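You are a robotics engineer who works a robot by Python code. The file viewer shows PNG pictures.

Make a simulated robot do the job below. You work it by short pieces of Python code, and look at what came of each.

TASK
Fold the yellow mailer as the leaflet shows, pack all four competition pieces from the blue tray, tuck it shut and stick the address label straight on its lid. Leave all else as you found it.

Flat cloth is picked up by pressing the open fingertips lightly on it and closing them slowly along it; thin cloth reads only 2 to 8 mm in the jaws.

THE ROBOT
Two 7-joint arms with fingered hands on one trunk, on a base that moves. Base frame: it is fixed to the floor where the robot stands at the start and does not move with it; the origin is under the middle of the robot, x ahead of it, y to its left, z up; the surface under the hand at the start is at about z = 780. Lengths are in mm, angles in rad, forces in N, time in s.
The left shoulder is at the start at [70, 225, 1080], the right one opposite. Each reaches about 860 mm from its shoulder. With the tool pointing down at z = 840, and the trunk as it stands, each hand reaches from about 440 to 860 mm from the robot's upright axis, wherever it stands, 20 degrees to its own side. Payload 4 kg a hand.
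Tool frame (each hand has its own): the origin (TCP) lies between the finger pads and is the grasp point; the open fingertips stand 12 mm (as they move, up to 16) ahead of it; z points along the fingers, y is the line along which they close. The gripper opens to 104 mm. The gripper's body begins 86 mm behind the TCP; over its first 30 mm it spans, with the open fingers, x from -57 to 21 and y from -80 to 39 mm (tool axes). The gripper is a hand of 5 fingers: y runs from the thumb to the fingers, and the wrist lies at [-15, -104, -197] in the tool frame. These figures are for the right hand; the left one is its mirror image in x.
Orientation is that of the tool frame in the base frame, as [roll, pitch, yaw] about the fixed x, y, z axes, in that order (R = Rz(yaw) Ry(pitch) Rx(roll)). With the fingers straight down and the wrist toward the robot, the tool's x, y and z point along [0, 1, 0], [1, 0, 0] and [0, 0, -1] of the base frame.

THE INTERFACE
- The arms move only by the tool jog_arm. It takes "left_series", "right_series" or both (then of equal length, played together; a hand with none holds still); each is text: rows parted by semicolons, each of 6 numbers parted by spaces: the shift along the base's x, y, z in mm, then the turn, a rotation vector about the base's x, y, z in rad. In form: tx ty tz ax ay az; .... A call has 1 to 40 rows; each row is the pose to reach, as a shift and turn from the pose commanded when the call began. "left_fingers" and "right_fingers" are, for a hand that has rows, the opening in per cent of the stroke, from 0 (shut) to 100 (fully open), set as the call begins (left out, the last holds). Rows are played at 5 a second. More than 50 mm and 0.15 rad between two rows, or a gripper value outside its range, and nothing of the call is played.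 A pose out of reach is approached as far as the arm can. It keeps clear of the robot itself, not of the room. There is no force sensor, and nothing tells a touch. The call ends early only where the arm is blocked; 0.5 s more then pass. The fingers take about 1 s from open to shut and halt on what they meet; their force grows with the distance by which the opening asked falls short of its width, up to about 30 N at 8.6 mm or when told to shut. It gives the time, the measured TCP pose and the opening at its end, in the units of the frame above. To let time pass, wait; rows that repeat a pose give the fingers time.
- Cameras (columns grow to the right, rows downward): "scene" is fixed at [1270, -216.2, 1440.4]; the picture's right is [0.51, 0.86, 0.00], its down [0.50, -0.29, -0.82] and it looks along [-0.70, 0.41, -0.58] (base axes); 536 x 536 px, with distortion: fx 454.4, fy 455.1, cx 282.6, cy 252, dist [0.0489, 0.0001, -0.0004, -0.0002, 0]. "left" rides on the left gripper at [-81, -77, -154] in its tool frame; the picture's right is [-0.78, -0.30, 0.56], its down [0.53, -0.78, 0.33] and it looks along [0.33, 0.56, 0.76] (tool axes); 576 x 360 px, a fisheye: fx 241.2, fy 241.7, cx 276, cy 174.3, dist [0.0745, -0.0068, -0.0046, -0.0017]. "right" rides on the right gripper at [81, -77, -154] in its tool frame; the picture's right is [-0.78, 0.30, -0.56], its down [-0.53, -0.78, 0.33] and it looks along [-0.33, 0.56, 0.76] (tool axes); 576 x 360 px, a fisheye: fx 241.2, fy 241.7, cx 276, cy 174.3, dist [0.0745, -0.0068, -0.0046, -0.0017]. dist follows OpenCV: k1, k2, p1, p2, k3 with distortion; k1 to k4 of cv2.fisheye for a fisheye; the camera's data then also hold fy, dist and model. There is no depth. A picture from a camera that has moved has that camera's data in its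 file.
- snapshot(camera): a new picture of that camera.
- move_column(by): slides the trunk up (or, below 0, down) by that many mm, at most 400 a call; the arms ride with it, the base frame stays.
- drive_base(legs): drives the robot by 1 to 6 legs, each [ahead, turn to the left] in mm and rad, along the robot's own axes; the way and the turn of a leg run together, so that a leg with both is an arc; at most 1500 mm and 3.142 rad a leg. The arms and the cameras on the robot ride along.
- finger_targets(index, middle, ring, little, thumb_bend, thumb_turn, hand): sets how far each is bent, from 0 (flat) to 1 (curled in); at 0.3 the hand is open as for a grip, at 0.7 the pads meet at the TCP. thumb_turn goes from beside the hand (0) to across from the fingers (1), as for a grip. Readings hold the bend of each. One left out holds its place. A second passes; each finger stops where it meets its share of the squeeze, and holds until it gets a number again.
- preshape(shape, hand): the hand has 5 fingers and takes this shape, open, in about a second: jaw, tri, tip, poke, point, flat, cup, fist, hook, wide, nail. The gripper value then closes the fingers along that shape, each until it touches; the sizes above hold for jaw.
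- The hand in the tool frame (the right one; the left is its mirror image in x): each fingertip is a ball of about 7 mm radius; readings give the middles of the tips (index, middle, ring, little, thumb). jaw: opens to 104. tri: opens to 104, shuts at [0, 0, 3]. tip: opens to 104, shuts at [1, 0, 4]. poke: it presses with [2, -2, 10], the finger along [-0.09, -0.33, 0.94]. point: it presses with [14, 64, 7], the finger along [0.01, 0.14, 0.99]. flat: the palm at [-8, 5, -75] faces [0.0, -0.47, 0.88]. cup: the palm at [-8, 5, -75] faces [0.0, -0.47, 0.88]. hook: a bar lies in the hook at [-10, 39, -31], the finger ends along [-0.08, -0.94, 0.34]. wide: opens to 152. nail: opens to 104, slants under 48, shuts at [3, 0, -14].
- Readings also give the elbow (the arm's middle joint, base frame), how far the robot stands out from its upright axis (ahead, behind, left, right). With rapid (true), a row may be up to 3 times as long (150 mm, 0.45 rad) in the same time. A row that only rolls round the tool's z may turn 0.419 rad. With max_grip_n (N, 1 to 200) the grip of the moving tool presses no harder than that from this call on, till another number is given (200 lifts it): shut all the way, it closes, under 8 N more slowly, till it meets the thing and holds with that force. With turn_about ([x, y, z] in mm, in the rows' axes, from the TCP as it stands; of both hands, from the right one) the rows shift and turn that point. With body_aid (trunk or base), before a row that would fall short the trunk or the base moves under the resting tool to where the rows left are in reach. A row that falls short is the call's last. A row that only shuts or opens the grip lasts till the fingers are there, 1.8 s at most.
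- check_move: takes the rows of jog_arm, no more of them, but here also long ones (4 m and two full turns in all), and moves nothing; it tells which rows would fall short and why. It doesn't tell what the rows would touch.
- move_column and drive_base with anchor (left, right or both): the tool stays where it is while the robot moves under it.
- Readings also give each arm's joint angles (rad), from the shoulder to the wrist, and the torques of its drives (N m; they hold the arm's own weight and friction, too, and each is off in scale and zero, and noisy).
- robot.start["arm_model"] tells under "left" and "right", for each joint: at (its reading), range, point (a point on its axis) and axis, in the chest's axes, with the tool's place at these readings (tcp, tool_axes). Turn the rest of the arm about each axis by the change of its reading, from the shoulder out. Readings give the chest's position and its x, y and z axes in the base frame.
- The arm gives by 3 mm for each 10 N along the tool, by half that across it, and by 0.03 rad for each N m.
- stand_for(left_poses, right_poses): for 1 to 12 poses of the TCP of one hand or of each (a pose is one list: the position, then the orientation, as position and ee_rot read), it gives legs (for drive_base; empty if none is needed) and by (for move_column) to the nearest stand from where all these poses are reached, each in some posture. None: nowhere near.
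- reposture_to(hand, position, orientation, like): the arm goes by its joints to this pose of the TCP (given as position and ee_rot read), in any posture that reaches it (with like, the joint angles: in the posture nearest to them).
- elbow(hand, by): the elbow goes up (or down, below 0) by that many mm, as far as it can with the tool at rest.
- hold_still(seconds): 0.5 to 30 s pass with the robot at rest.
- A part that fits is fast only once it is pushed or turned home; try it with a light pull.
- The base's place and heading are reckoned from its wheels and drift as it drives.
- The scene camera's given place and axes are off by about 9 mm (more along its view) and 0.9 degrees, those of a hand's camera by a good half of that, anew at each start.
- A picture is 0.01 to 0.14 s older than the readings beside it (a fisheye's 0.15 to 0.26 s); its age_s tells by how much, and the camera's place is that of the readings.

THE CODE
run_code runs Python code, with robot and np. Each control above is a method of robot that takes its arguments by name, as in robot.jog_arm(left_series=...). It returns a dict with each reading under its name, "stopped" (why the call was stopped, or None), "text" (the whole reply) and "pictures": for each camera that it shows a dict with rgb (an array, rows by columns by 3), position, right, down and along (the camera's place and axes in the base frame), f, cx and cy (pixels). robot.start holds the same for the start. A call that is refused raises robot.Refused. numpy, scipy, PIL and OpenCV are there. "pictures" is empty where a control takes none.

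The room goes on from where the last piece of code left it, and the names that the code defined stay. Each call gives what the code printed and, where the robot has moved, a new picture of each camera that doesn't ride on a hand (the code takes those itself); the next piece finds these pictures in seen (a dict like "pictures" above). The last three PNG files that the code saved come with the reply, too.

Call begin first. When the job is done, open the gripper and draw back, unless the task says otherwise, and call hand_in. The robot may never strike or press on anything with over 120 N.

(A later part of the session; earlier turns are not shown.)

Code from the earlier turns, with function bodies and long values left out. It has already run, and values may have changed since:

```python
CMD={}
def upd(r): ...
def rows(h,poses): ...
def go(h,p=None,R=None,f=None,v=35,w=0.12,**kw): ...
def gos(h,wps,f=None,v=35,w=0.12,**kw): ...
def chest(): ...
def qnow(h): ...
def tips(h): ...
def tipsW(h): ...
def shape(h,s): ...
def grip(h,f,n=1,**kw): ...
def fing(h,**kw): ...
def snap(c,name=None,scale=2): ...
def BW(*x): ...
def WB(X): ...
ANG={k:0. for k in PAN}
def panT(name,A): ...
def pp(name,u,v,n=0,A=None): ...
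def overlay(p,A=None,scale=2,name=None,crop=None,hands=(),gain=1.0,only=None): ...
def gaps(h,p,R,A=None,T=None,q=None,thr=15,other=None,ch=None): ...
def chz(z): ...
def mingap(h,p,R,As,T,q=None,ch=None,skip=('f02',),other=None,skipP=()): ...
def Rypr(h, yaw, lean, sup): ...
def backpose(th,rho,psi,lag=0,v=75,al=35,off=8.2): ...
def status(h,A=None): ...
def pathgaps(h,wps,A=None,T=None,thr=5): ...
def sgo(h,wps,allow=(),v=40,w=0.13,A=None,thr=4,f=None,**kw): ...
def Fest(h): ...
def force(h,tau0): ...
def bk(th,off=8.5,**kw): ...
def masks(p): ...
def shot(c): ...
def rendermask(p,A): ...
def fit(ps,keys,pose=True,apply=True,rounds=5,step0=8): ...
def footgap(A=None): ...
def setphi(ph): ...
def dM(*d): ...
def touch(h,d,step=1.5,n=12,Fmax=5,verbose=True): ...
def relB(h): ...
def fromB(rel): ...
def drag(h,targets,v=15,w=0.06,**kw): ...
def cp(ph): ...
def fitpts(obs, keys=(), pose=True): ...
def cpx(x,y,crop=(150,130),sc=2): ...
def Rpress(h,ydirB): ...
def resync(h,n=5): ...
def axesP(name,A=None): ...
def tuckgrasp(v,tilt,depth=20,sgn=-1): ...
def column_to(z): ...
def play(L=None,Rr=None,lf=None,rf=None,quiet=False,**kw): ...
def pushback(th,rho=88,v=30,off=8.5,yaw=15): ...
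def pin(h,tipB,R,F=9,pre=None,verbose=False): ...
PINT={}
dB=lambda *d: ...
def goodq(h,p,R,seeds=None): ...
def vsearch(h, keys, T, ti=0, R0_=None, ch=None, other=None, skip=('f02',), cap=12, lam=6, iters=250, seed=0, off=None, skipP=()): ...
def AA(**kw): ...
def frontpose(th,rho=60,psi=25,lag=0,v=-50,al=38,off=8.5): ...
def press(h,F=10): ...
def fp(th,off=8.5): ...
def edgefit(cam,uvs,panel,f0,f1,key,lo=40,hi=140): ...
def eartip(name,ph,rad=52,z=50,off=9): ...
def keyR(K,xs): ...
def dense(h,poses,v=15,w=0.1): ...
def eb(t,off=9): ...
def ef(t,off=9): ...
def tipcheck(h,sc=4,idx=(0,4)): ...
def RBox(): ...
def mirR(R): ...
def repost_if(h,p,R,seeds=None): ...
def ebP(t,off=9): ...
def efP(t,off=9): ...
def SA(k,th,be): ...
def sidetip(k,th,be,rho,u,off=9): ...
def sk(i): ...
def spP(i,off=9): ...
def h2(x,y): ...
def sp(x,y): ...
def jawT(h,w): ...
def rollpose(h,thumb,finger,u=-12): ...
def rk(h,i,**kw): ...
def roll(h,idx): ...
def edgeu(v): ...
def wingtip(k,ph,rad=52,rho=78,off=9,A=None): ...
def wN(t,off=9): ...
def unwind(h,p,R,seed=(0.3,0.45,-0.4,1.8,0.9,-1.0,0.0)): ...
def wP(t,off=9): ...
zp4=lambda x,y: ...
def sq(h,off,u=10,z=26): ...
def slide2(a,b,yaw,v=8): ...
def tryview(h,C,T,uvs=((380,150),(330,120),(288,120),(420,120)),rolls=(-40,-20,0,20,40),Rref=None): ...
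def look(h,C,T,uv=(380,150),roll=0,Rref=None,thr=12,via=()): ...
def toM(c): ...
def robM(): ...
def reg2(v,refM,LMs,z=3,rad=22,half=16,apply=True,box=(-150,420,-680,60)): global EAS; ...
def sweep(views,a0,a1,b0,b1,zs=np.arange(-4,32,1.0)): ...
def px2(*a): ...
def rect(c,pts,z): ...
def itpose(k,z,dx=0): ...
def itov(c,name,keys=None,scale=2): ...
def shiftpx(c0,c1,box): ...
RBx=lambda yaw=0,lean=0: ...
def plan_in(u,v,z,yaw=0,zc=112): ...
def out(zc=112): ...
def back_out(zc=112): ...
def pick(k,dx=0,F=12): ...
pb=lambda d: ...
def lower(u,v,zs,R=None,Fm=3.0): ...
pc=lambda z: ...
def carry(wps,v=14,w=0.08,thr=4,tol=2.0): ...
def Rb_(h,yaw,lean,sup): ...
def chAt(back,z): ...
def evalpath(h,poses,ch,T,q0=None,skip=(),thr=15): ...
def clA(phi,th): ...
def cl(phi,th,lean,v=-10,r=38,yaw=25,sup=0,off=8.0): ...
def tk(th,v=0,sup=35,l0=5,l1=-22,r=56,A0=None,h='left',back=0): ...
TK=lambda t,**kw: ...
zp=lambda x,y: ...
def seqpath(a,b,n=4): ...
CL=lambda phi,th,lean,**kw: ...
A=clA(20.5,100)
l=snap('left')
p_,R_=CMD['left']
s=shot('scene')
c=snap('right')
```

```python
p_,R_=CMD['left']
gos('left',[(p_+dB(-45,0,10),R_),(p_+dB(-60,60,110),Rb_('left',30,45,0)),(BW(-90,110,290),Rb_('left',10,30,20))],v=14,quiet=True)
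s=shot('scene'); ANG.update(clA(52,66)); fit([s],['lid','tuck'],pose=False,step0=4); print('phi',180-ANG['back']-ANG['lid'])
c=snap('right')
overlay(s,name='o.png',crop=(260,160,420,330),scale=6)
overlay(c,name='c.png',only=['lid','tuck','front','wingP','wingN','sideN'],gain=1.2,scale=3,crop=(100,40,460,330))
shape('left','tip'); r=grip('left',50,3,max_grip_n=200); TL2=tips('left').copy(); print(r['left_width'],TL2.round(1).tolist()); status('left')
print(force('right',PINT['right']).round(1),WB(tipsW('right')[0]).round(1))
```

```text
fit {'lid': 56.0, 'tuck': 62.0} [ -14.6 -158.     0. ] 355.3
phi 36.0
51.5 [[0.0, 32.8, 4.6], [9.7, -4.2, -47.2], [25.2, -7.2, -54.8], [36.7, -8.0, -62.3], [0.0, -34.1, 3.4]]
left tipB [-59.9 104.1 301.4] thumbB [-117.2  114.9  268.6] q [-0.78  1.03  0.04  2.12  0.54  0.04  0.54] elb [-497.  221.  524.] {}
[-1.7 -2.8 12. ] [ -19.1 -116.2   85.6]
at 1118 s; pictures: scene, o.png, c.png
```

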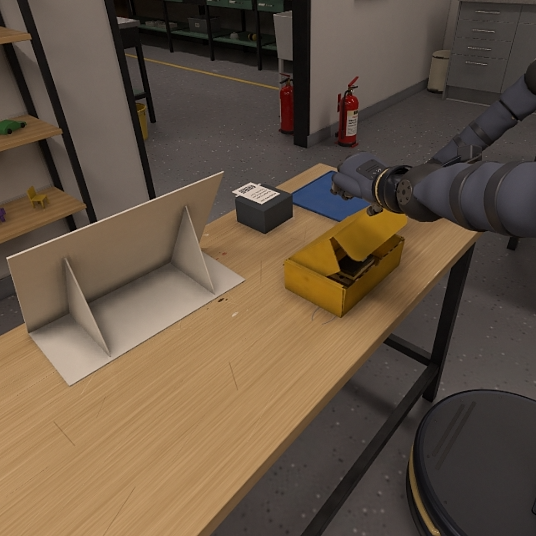

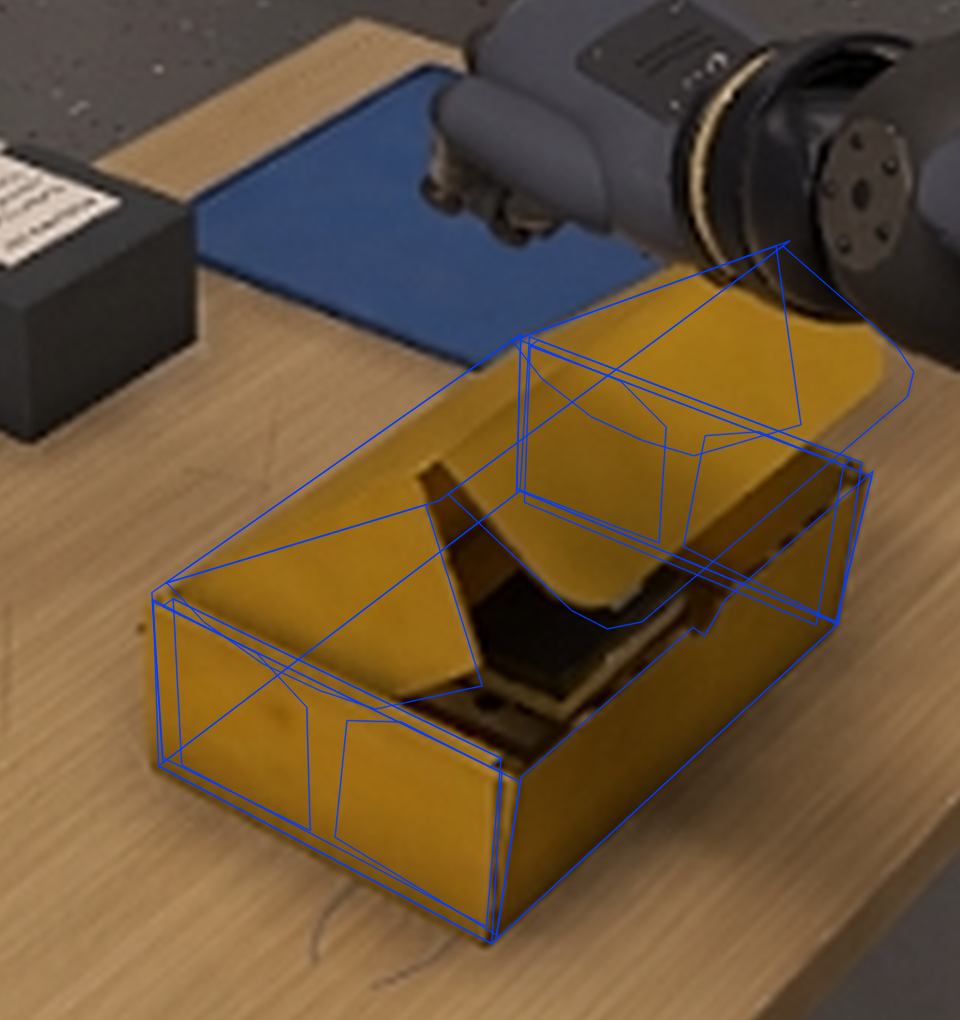

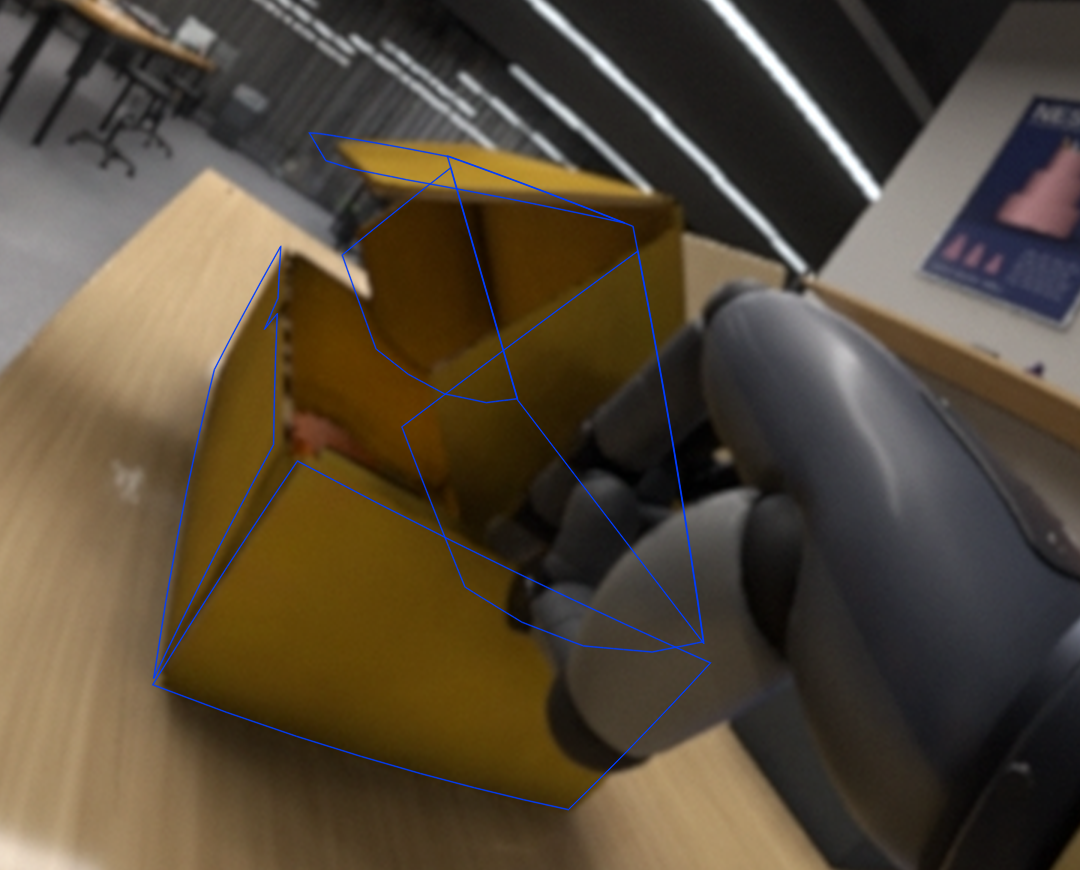

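```python
zs_=lambda x,y:(260+x/6-0.5,160+y/6-0.5); zr_=lambda x,y:(100+x/3-0.5,40+y/3-0.5)
fitpts([(s,zs_(436,464),'tuck',(306.5,106)),(s,zs_(480,668),'wingP',(276,180)),(c,zr_(672,200),'tuck',(306.5,-106)),(c,zr_(338,146),'tuck',(379.5,88)),(c,zr_(372,186),'tuck',(379.5,-88)),(s,zs_(605,606),'tuck',(379.5,88))],['lid','tuck'],pose=False)
print('phi',180-ANG['back']-ANG['lid'])
overlay(s,name='o.png',crop=(260,160,420,330),scale=6)
def TH(phi,th,lean,v=-44,r=40,sup=15,off=7.5,yaw=0):
    A=clA(phi,th); R=Rb_('left',yaw,lean,sup)
    return BW(pp('tuck',306.5+r,v,-1.5-off,A))-R@TL2[4],R,A
def idxgap(P_):
    p,R,A=P_; Rp_,tp_=panT('lid',A); L=(WB(p+R@TL2[0])-tp_)@Rp_; return round(306.5-L[0],1),round(-L[2]-7,1)
seq2=[(42,74,14),(39,85,19),(36,95,24),(33,102,29),(29.5,105,32),(22,104.5,35)]
for x in seq2: print(x,idxgap(TH(*x)),idxgap(TH(x[0],x[1]-4,x[2])),gaps('left',*TH(*x),TL2,None,10))
r=evalpath('left',[TH(*x) for x in seq2],chest(),TL2,q0=qnow('left')); print(r[:3],[q.round(1) for q in r[3]])
print(robot.check_move(left_series=rows('left',[TH(*seq2[0],off=40)[:2]]+[TH(*x)[:2] for x in seq2]))['text'][:300])
```

```text
fitpts {'lid': 50.9, 'tuck': 75.0} [ -14.6 -158.     0. ] 355.3 [-1.2 -0.8 -0.1 -2.1 -0.5  3.5 -1.3  0.1  0.5  0.1  0.4 -0.6]
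phi 41.09185710917201
(42, 74, 14) (np.float64(18.7), np.float64(10.3)) (np.float64(16.2), np.float64(11.8)) {'tuck': ('t2', 0.6)}
(39, 85, 19) (np.float64(24.0), np.float64(8.6)) (np.float64(21.3), np.float64(9.5)) {'lid': ('f02', 8.9), 'tuck': ('t2', 0.6)}
(36, 95, 24) (np.float64(29.0), np.float64(8.2)) (np.float64(26.2), np.float64(8.7)) {'lid': ('f11', 7.5), 'tuck': ('t2', 0.6)}
(33, 102, 29) (np.float64(31.9), np.float64(9.0)) (np.float64(29.1), np.float64(9.2)) {'lid': ('f11', 5.4), 'tuck': ('t2', 0.6)}
(29.5, 105, 32) (np.float64(34.6), np.float64(8.8)) (np.float64(31.7), np.float64(8.8)) {'lid': ('f21', 4.1), 'tuck': ('t2', 0.6)}
(22, 104.5, 35) (np.float64(38.7), np.float64(6.0)) (np.float64(35.8), np.float64(6.0)) {'lid': ('f21', 2.8), 'tuck': ('t2', 0.6)}
(np.float64(0.0), np.float64(0.48), {'lid': ('f21', 2.8), 'tuck': ('t2', 0.6), 'front': ('t2', 13.8)}) [array([-0.3,  0.3, -0.3,  2. ,  0. , -0.7,  0.5]), array([-0.3,  0.2, -0.3,  1.9, -0.1, -0.5,  0.5]), array([-0.4,  0.2, -0.3,  1.8, -0.2, -0.3,  0.6]), array([-0.4,  0.2, -0.3,  1.8, -0.3, -0.2,  0.6]), array([-0.4,  0.1, -0.2,  1.7, -0.3, -0.1,  0.6]), array([-0.4,  0.1, -0.2,  1.6, -0.3,  0.1,  0.5])]
every row is in reach
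left fingertips at the last pose, as now bent (base frame): [[567.0, 408.0, 916.0], [628.0, 400.0, 933.0], [636.0, 384.0, 934.0], [642.0, 371.0, 937.0], [621.0, 421.0, 878.0]]
at 1118 s; pictures: scene, o.png
```

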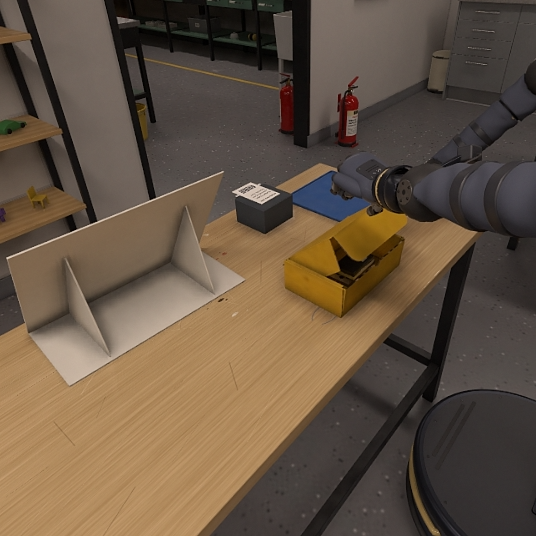

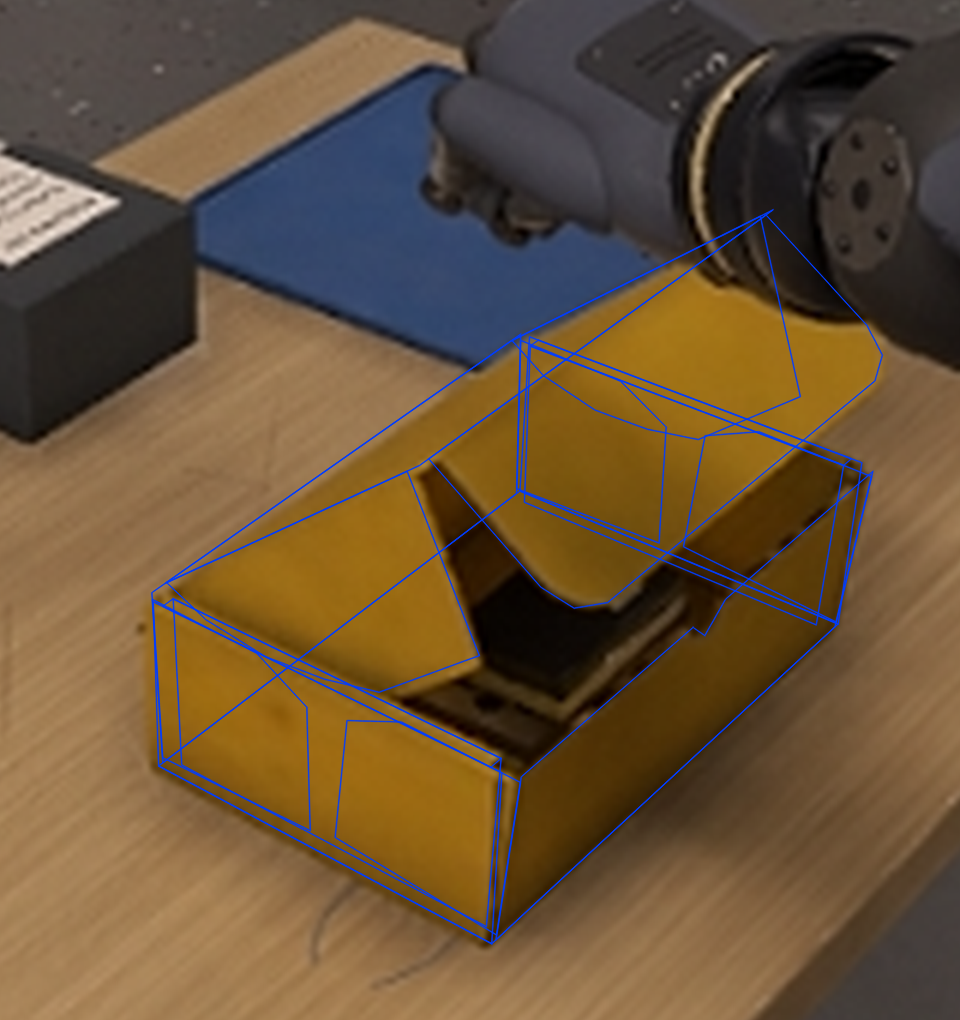

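```python
shape('left','jaw'); r=grip('left',50,3,max_grip_n=200); TL2=tips('left').copy(); print(r['left_width'],TL2.round(1).tolist())
TH_=lambda *x,**kw: TH(*x,**{**dict(sup=7),**kw})
seq2=[(41,75,10),(39,86,15),(36,96,20),(33,102,24),(30,104,27),(22,103.5,30.5)]
for x in seq2: print(x,idxgap(TH_(*x)),gaps('left',*TH_(*x),TL2,None,10))
print(robot.check_move(left_series=rows('left',[TH_(*seq2[0],off=40)[:2]]+[TH_(*x)[:2] for x in seq2]))['text'][:100])
p0,R_,_=TH_(*seq2[0])
sgo('left',[(p0+dB(-15,20,60),R_),(p0+dB(-6,0,12),R_)],thr=3,v=20); status('left')
play(L=dense('left',[(p0,R_)]+[TH_(*x)[:2] for i in range(4) for x in seqpath(seq2[i],seq2[i+1],2)],v=5,w=0.06))
A=clA(29,100); status('left',A)
s=shot('scene'); c=snap('right')
overlay(s,A,name='o.png',crop=(270,200,420,330),scale=7,only=['lid','tuck'])
overlay(c,A,name='c.png',only=[],gain=1.3,scale=5,crop=(140,70,340,280))
```

```text
52.0 [[-6.7, 32.4, 3.7], [10.6, 32.2, 4.2], [27.1, 34.8, 0.2], [42.3, 36.3, -13.2], [0.2, -34.2, 2.8]]
(41, 75, 10) (np.float64(22.9), np.float64(6.9)) {'lid': ('f12', 5.4), 'tuck': ('t2', 0.6)}
(39, 86, 15) (np.float64(27.4), np.float64(6.1)) {'lid': ('f12', 4.7), 'tuck': ('t2', 0.6)}
(36, 96, 20) (np.float64(32.5), np.float64(6.0)) {'lid': ('f12', 4.6), 'tuck': ('t2', 0.6)}
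(33, 102, 24) (np.float64(35.8), np.float64(6.3)) {'lid': ('f12', 5.0), 'tuck': ('t2', 0.6)}
(30, 104, 27) (np.float64(37.3), np.float64(6.3)) {'lid': ('f12', 5.1), 'tuck': ('t2', 0.6)}
(22, 103.5, 30.5) (np.float64(41.2), np.float64(3.3)) {'lid': ('f12', 1.9), 'tuck': ('t2', 0.6)}
every row is in reach
left fingertips at the last pose, as now bent (base frame): [[564.0, 414.0, 91
left t 1123.3 pos [591.9 415.  964.9] err [-0.78  1.17  0.77] rot err [0.0, 0.007, -0.003] w 52.0 elb [1040.6, 356.1, 1118.6]
left tipB [-10.7 -52.4 188.6] thumbB [-76.2 -45.2 176.7] q [-0.26  0.21 -0.36  2.   -0.16 -0.88  0.5 ] elb [-471.   -7.  339.] {}
left t 1126.3 pos [590.8 412.5 918.2] err [ 1.9  -0.46  1.14] rot err [0.004, -0.002, -0.004] w 51.9 elb [1073.2, 394.3, 1127.3]
left tipB [-11.3 -50.2 151. ] thumbB [-70.7 -43.1 121. ] q [-0.39  0.11 -0.3   1.76 -0.6  -0.3   0.78] elb [-514.  -34.  348.] {'lid': ('f12', 7.1), 'tuck': ('t2', 0.1)}
at 1126 s; pictures: scene, o.png, c.png
```

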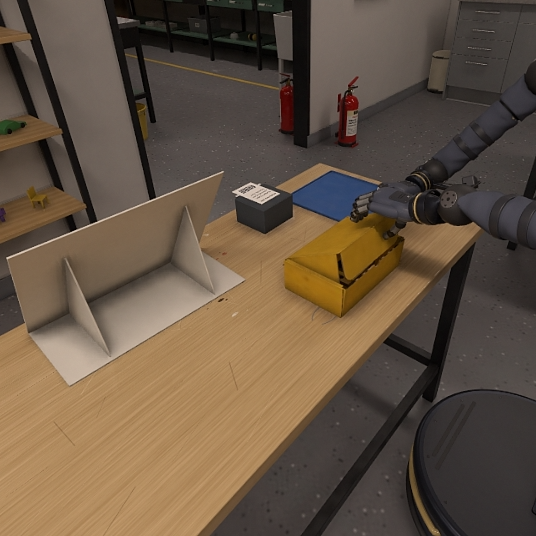

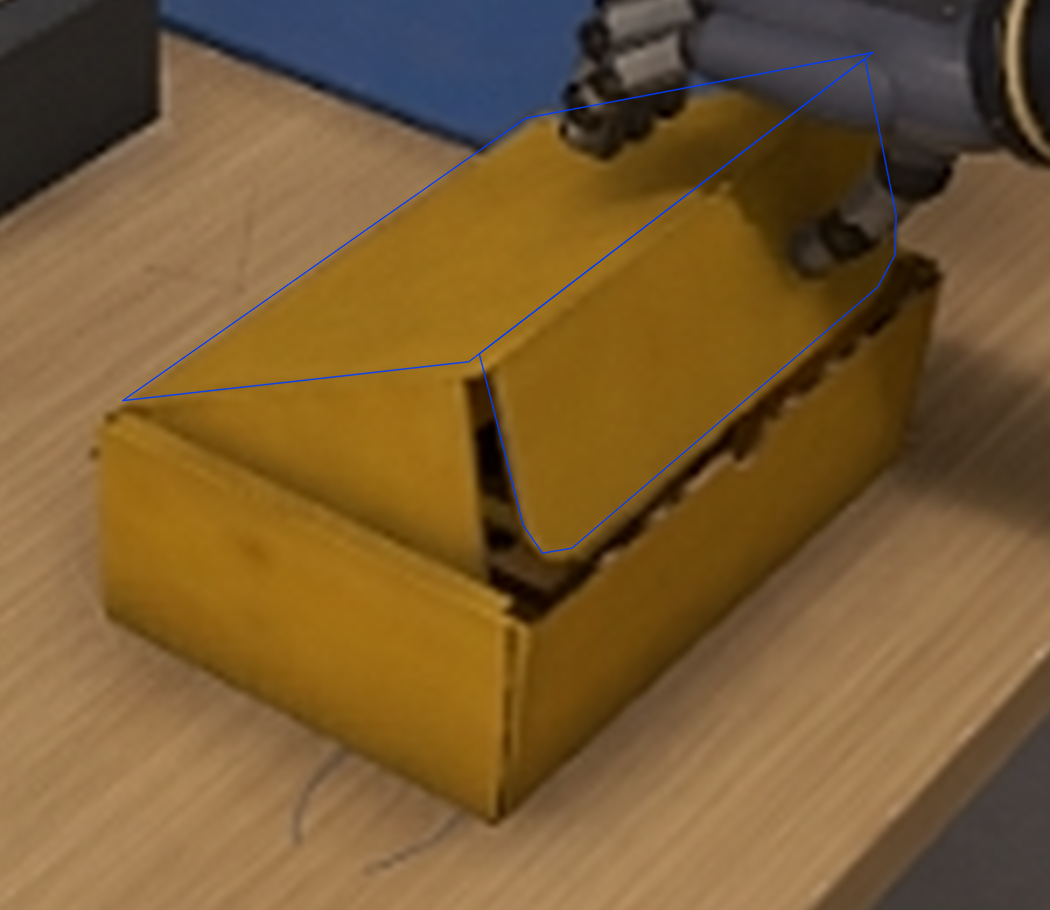

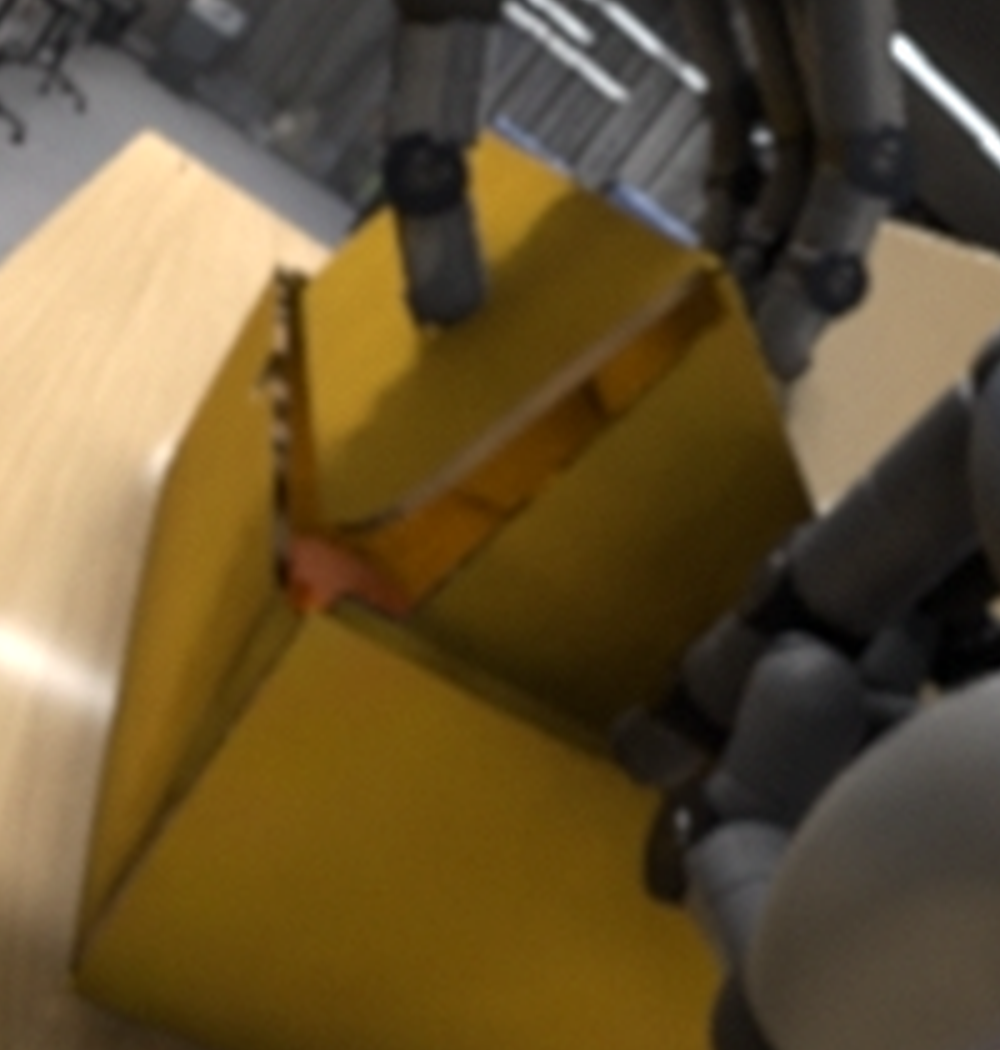

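```python
play(L=dense('left',[TH_(*x)[:2] for x in seqpath(seq2[4],(20.5,101.5,29.5),3)],v=5,w=0.06))
r=fing('left',thumb_bend=0.32); TL3=tips('left').copy(); print(TL3.round(1).tolist())
c1=snap('right')
# fingertip position on the lid
tipm=(TL3[0]+TL3[1])/2; X=WB(CMD['left'][0]+CMD['left'][1]@tipm); Hh=pp('lid',157,0,0,clA(20,95))
d=X-Hh; rad=np.hypot(d[0],d[2]); ang=np.degrees(np.arctan2(d[2],-d[0])); print(X,rad,ang,ang-np.degrees(np.arcsin(9.5/rad)))
def LP(phi,lean,rad=rad,v=X[1],sup=7,off=9.5):
    R=Rb_('left',0,lean,sup); A=clA(phi,90)
    return BW(pp('lid',157+np.sqrt(rad**2-off**2),v,-off,A))-R@tipm,R
ph0=ang-np.degrees(np.arcsin(9.5/rad))
pr=CMD['right'][0]
play(Rr=dense('right',[(pr+dB(0,-3,14),CMD['right'][1]),(pr+dB(0,-40,30),CMD['right'][1])],v=8),quiet=True)
play(L=dense('left',[LP(ph0+(8-ph0)*k/4,29.5-12*k/4) for k in range(1,5)],v=4,w=0.06))
s=shot('scene'); c=snap('right'); A=clA(8,90)
overlay(s,A,name='o.png',crop=(270,200,420,330),scale=7,only=[])
overlay(c1,A,name='c1.png',only=[],gain=1.3,scale=4,crop=(140,70,340,280))
overlay(c,A,name='c.png',only=[],gain=1.3,scale=4,crop=(140,70,360,300))
```

```text
left t 1127.9 pos [598.  415.4 894.4] err [2.43 0.9  0.61] rot err [-0.002, 0.0, -0.002] w 51.5 elb [1075.1, 431.0, 1127.4]
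[[-6.7, 32.4, 3.7], [10.6, 32.2, 4.2], [27.1, 34.8, 0.2], [42.3, 36.3, -13.2], [3.8, -58.5, 1.6]]
[-16.36 -42.4  126.78] 106.94760744744363 25.37028525624642 20.274067717396207
left t 1133.5 pos [604.1 415.6 878.5] err [-0.66 -1.01 -0.24] rot err [0.001, 0.003, -0.001] w 75.8 elb [1059.4, 365.6, 1124.9]
at 1133 s; pictures: scene, o.png, c1.png, c.png
```

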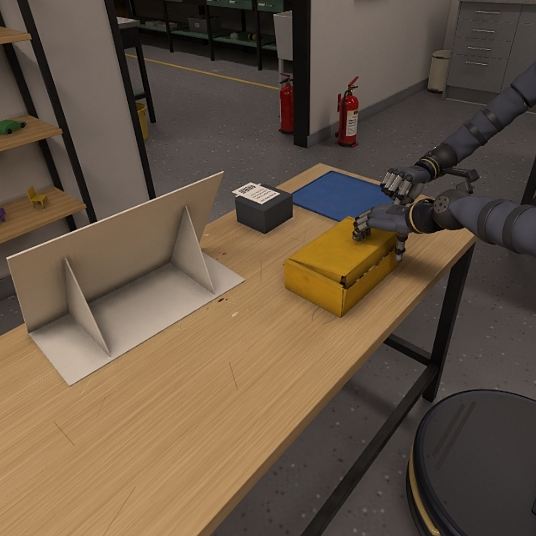

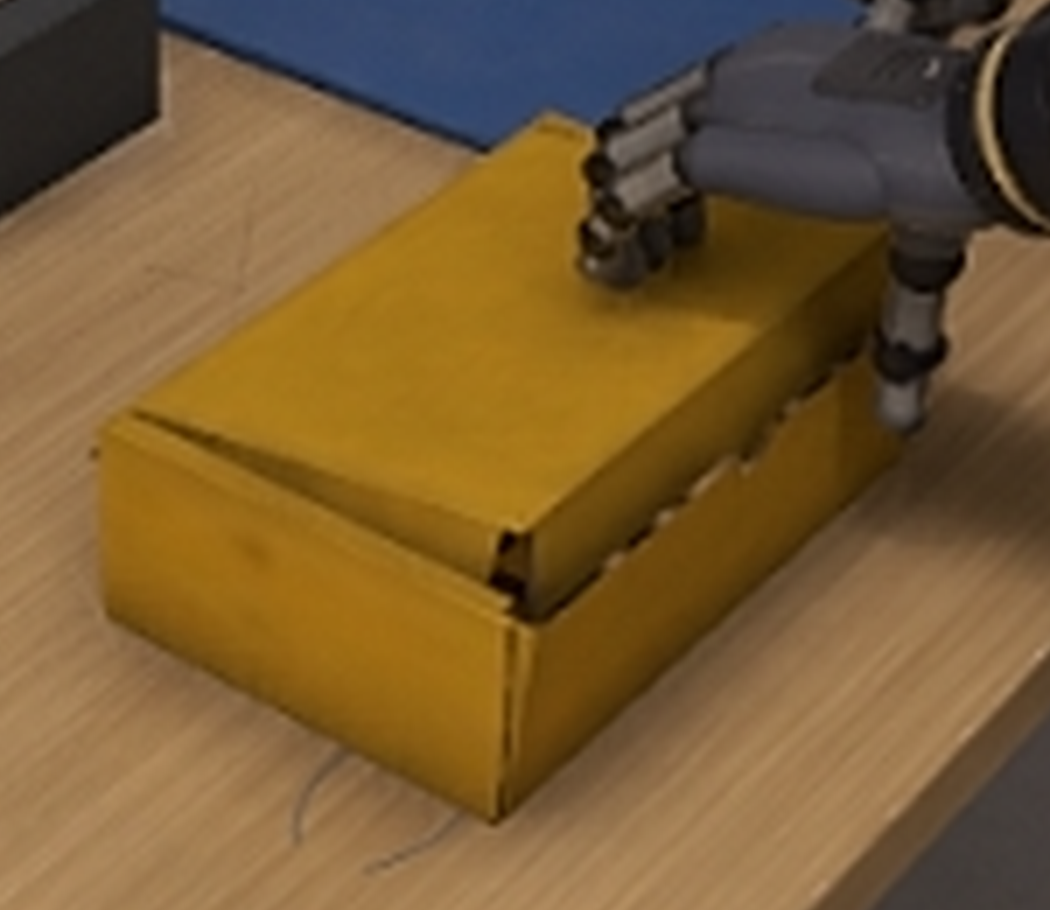

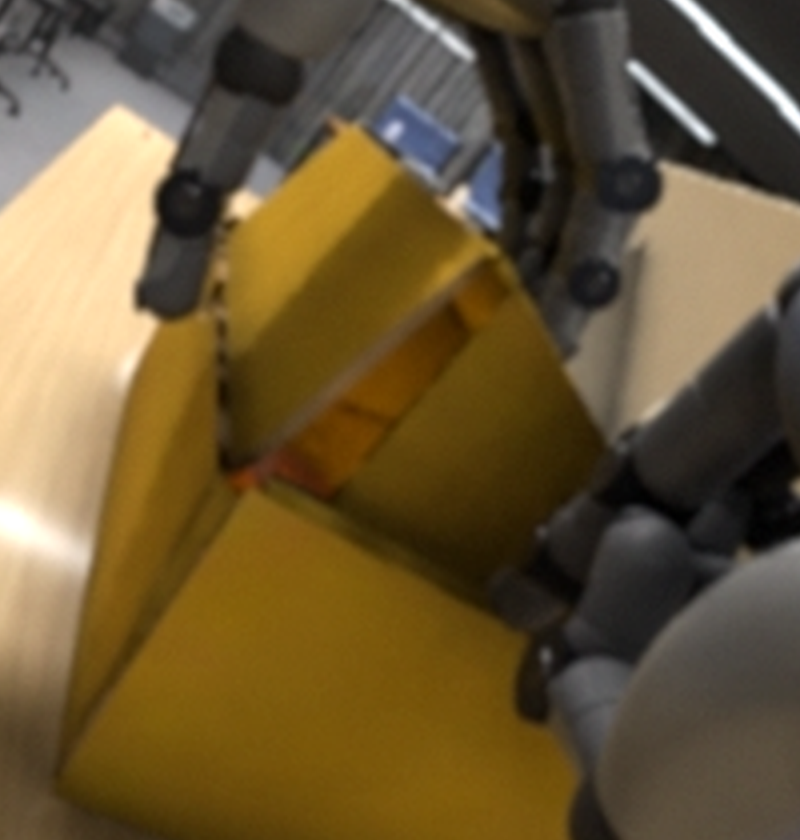

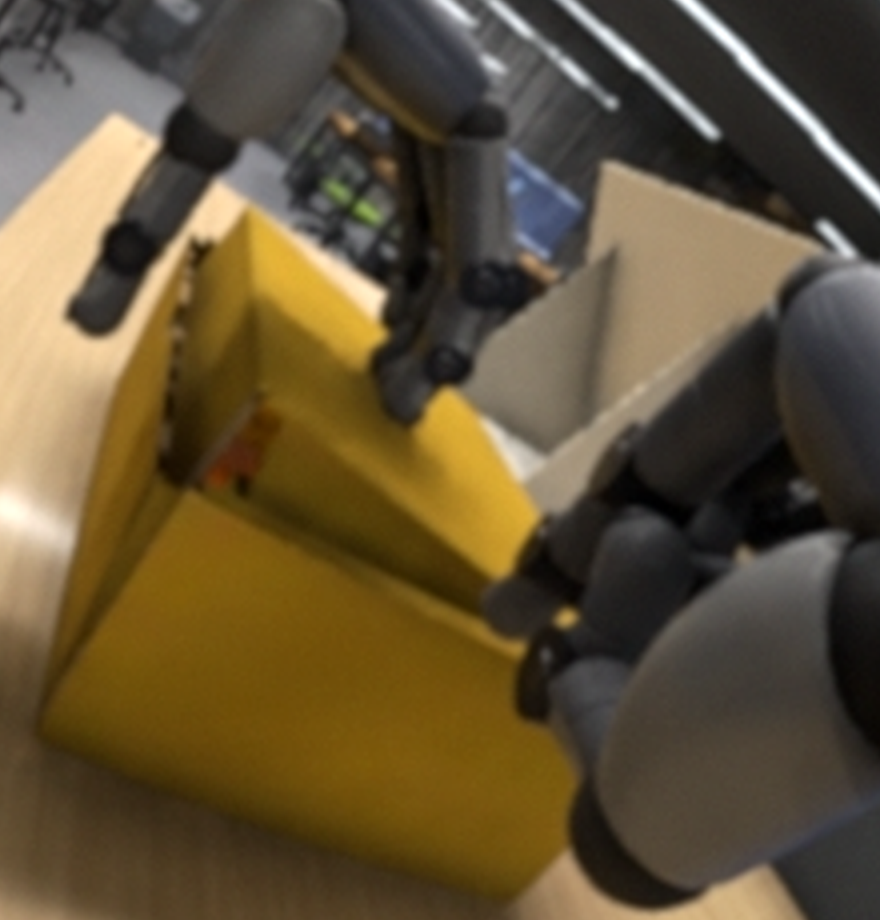

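```python
go('left',*LP(4,15),v=3,quiet=True); tl=Fest('left')[1]
for ph in (2,0.5,-0.5,-1.5,-2.5,-3.5,-4.5,-5.5):
    go('left',*LP(ph,15),v=2,quiet=True); F=force('left',tl); print(ph,F.round(1),WB(tipsW('left'))[[0,1,2]].round(1).tolist())
    if F[2]>9: break
s=shot('scene'); c=snap('right')
overlay(s,A,name='o.png',crop=(270,200,420,330),scale=7,only=[])
overlay(c,A,name='c.png',only=[],gain=1.3,scale=4,crop=(140,70,360,300))
```

```text
2 [ 1.2 -0.2 -0.8] [[-25.4, -51.4, 94.8], [-22.9, -34.0, 93.0], [-22.9, -17.4, 94.9]]
0.5 [ 0.9  0.2 -0.9] [[-25.9, -50.3, 93.6], [-23.0, -32.7, 91.3], [-23.4, -16.4, 93.7]]
-0.5 [ 2.9 -0.3 -3.6] [[-27.3, -52.3, 91.4], [-25.2, -35.3, 89.7], [-24.8, -18.4, 91.4]]
-1.5 [ 0.4  0.2 -0.7] [[-25.8, -52.3, 91.1], [-23.8, -35.2, 89.4], [-23.3, -18.3, 91.1]]
-2.5 [ 4.3 -2.4 -4.1] [[-26.1, -51.0, 88.8], [-24.1, -33.9, 87.1], [-23.6, -17.0, 88.8]]
-3.5 [ 5.4 -2.9 -4. ] [[-26.9, -51.5, 89.1], [-25.4, -33.6, 87.9], [-24.4, -17.5, 89.3]]
-4.5 [ 2.4 -1.8  2. ] [[-26.8, -51.3, 88.7], [-25.2, -33.5, 87.6], [-24.2, -17.4, 88.9]]
-5.5 [ 2.8 -1.5  5.9] [[-25.2, -51.5, 87.2], [-23.8, -33.7, 86.1], [-22.8, -17.6, 87.4]]
at 1139 s; pictures: scene, o.png, c.png
```

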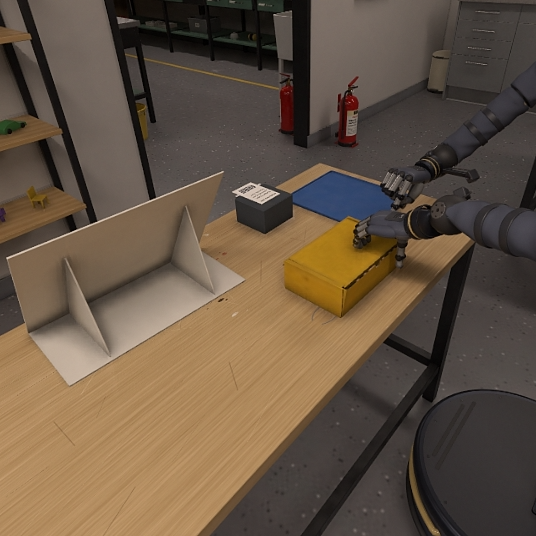

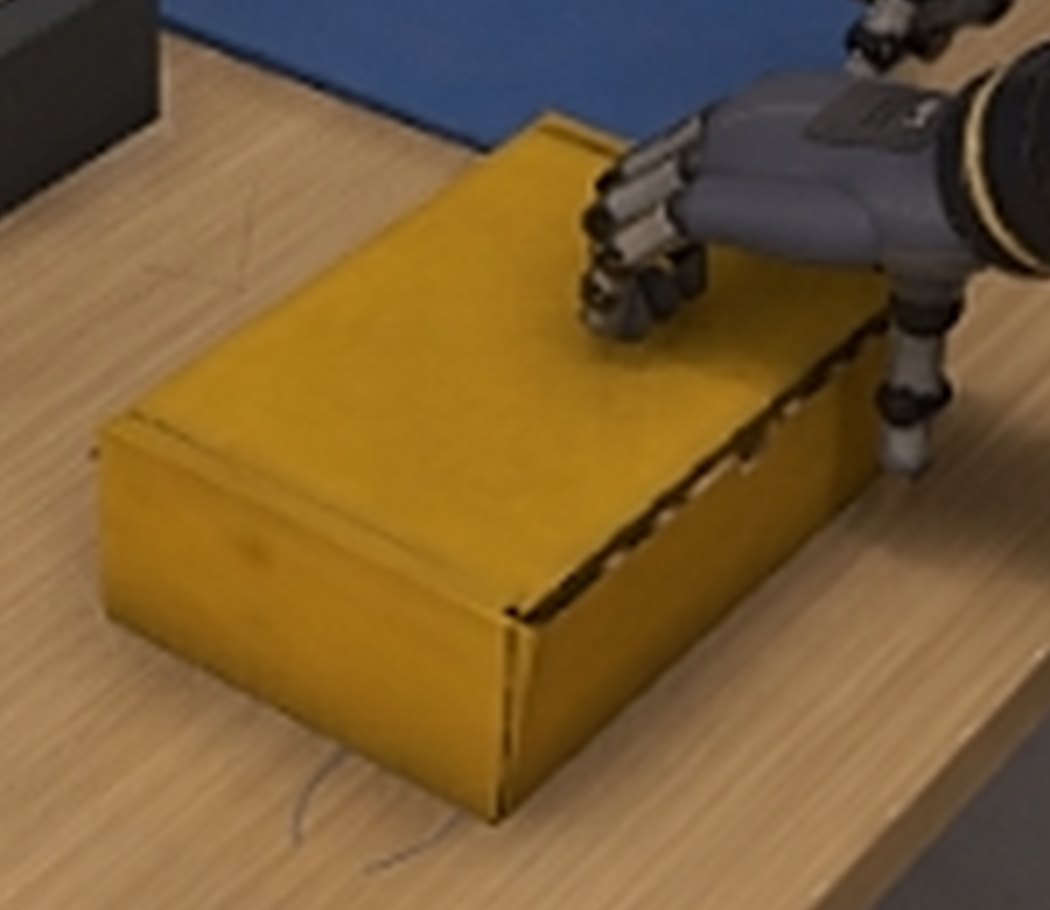

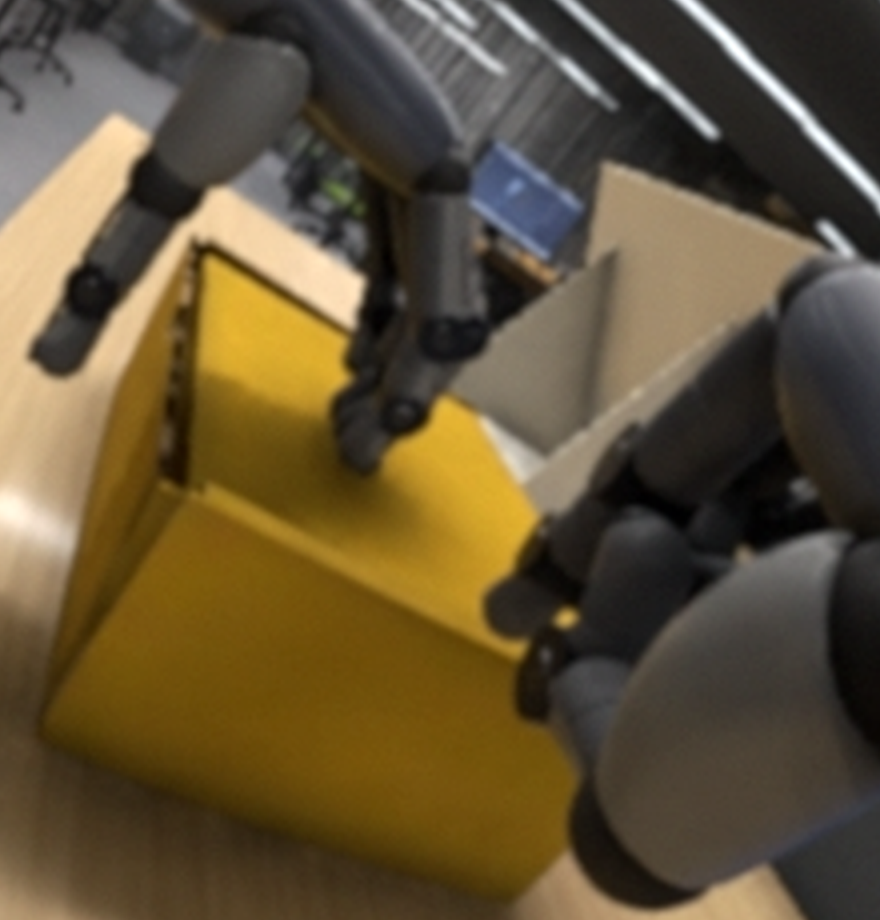

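```python
upd(robot.hold_still(seconds=30))
play(L=dense('left',[LP(-2,15),LP(2,15),LP(6,15)],v=1.5),quiet=True)
upd(robot.hold_still(seconds=3))
print(WB(tipsW('left'))[[0,1,2]].round(1).tolist())
s=shot('scene'); c=snap('right')
overlay(s,A,name='o.png',crop=(270,200,420,330),scale=7,only=[])
overlay(c,A,name='c.png',only=[],gain=1.3,scale=4,crop=(140,70,360,300))
```

```text
[[-25.2, -50.3, 103.0], [-24.0, -32.9, 101.2], [-22.7, -16.3, 103.0]]
at 1175 s; pictures: scene, o.png, c.png
```

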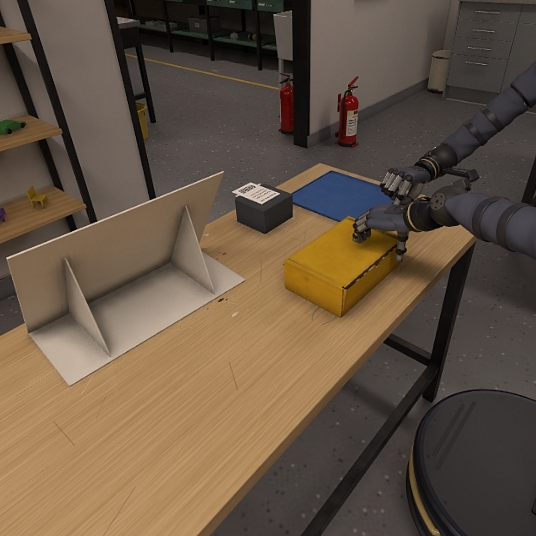

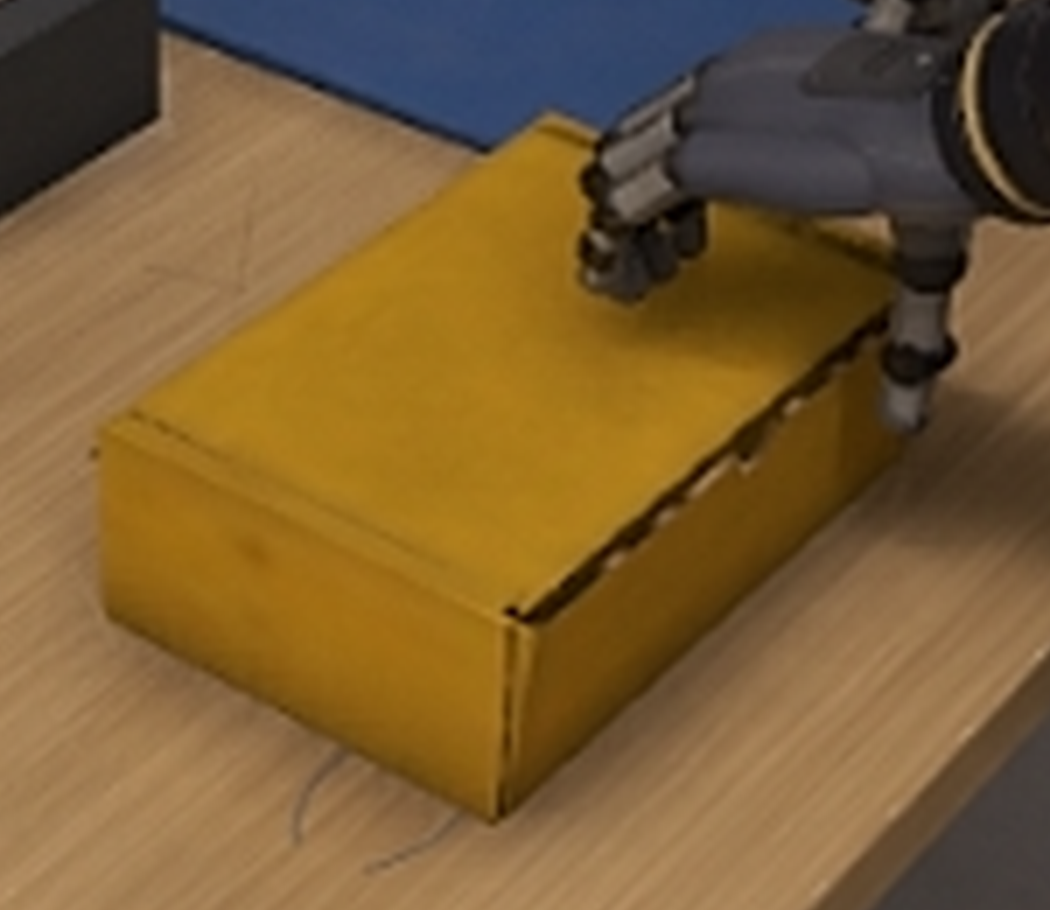

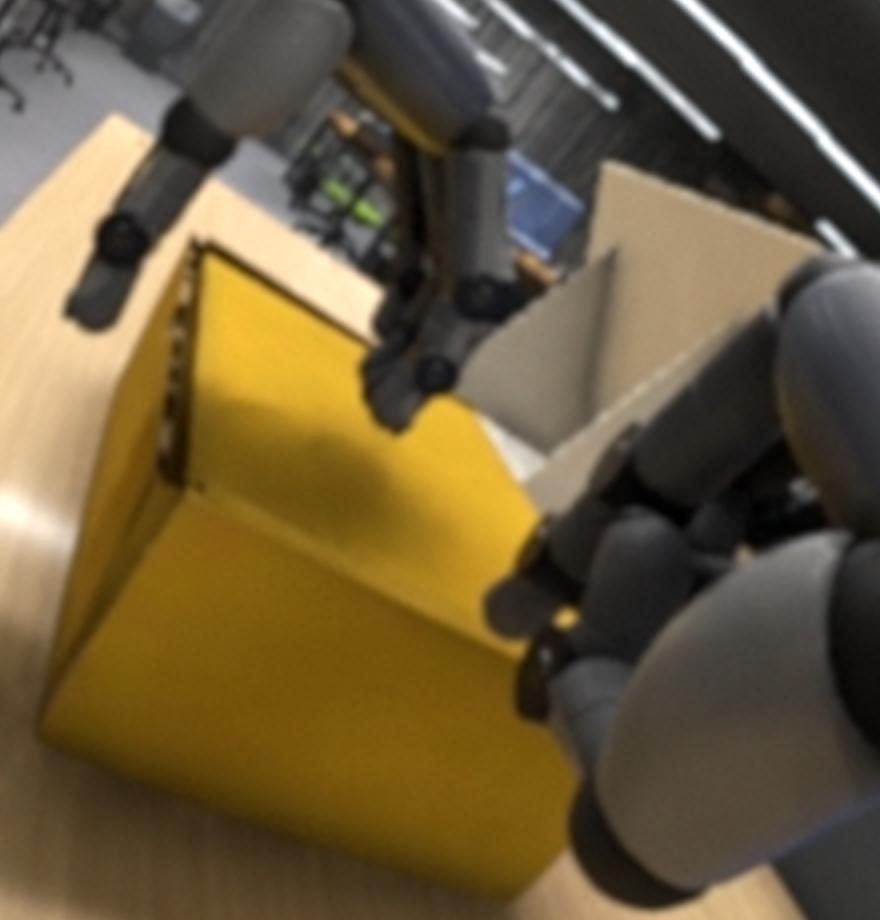

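```python
ANG.update(clA(-1,85))
sgo('left',[(CMD['left'][0]+dB(-10,0,45),CMD['left'][1]),(BW(-60,150,170),Rb_('left',60,30,0))],thr=3,v=20)
robot.hold_still(seconds=1)
s=shot('scene'); c=snap('right'); l=snap('left')
fit([s],['front','back'],step0=2,apply=False)
overlay(s,name='o.png',crop=(270,200,420,330),scale=7,only=['front','lid','sideP','back'])
overlay(c,name='c.png',only=['front','lid','sideN','back'],gain=1.3,scale=4,crop=(130,100,360,350))
overlay(l,name='l.png',only=['front','lid','sideP','back'],gain=1.0,scale=3,crop=(200,60,576,360))
```

```text
left t 1178.4 pos [652.1 227.6 947.5] err [-0.1  -1.01 -1.8 ] rot err [0.001, 0.004, -0.007] w 75.0 elb [984.9, 103.4, 1287.7]
fit {'front': 85.5, 'back': 88.0} [ -13.1 -156.     0. ] 355.5
at 1179 s; pictures: scene, o.png, c.png, l.png
```

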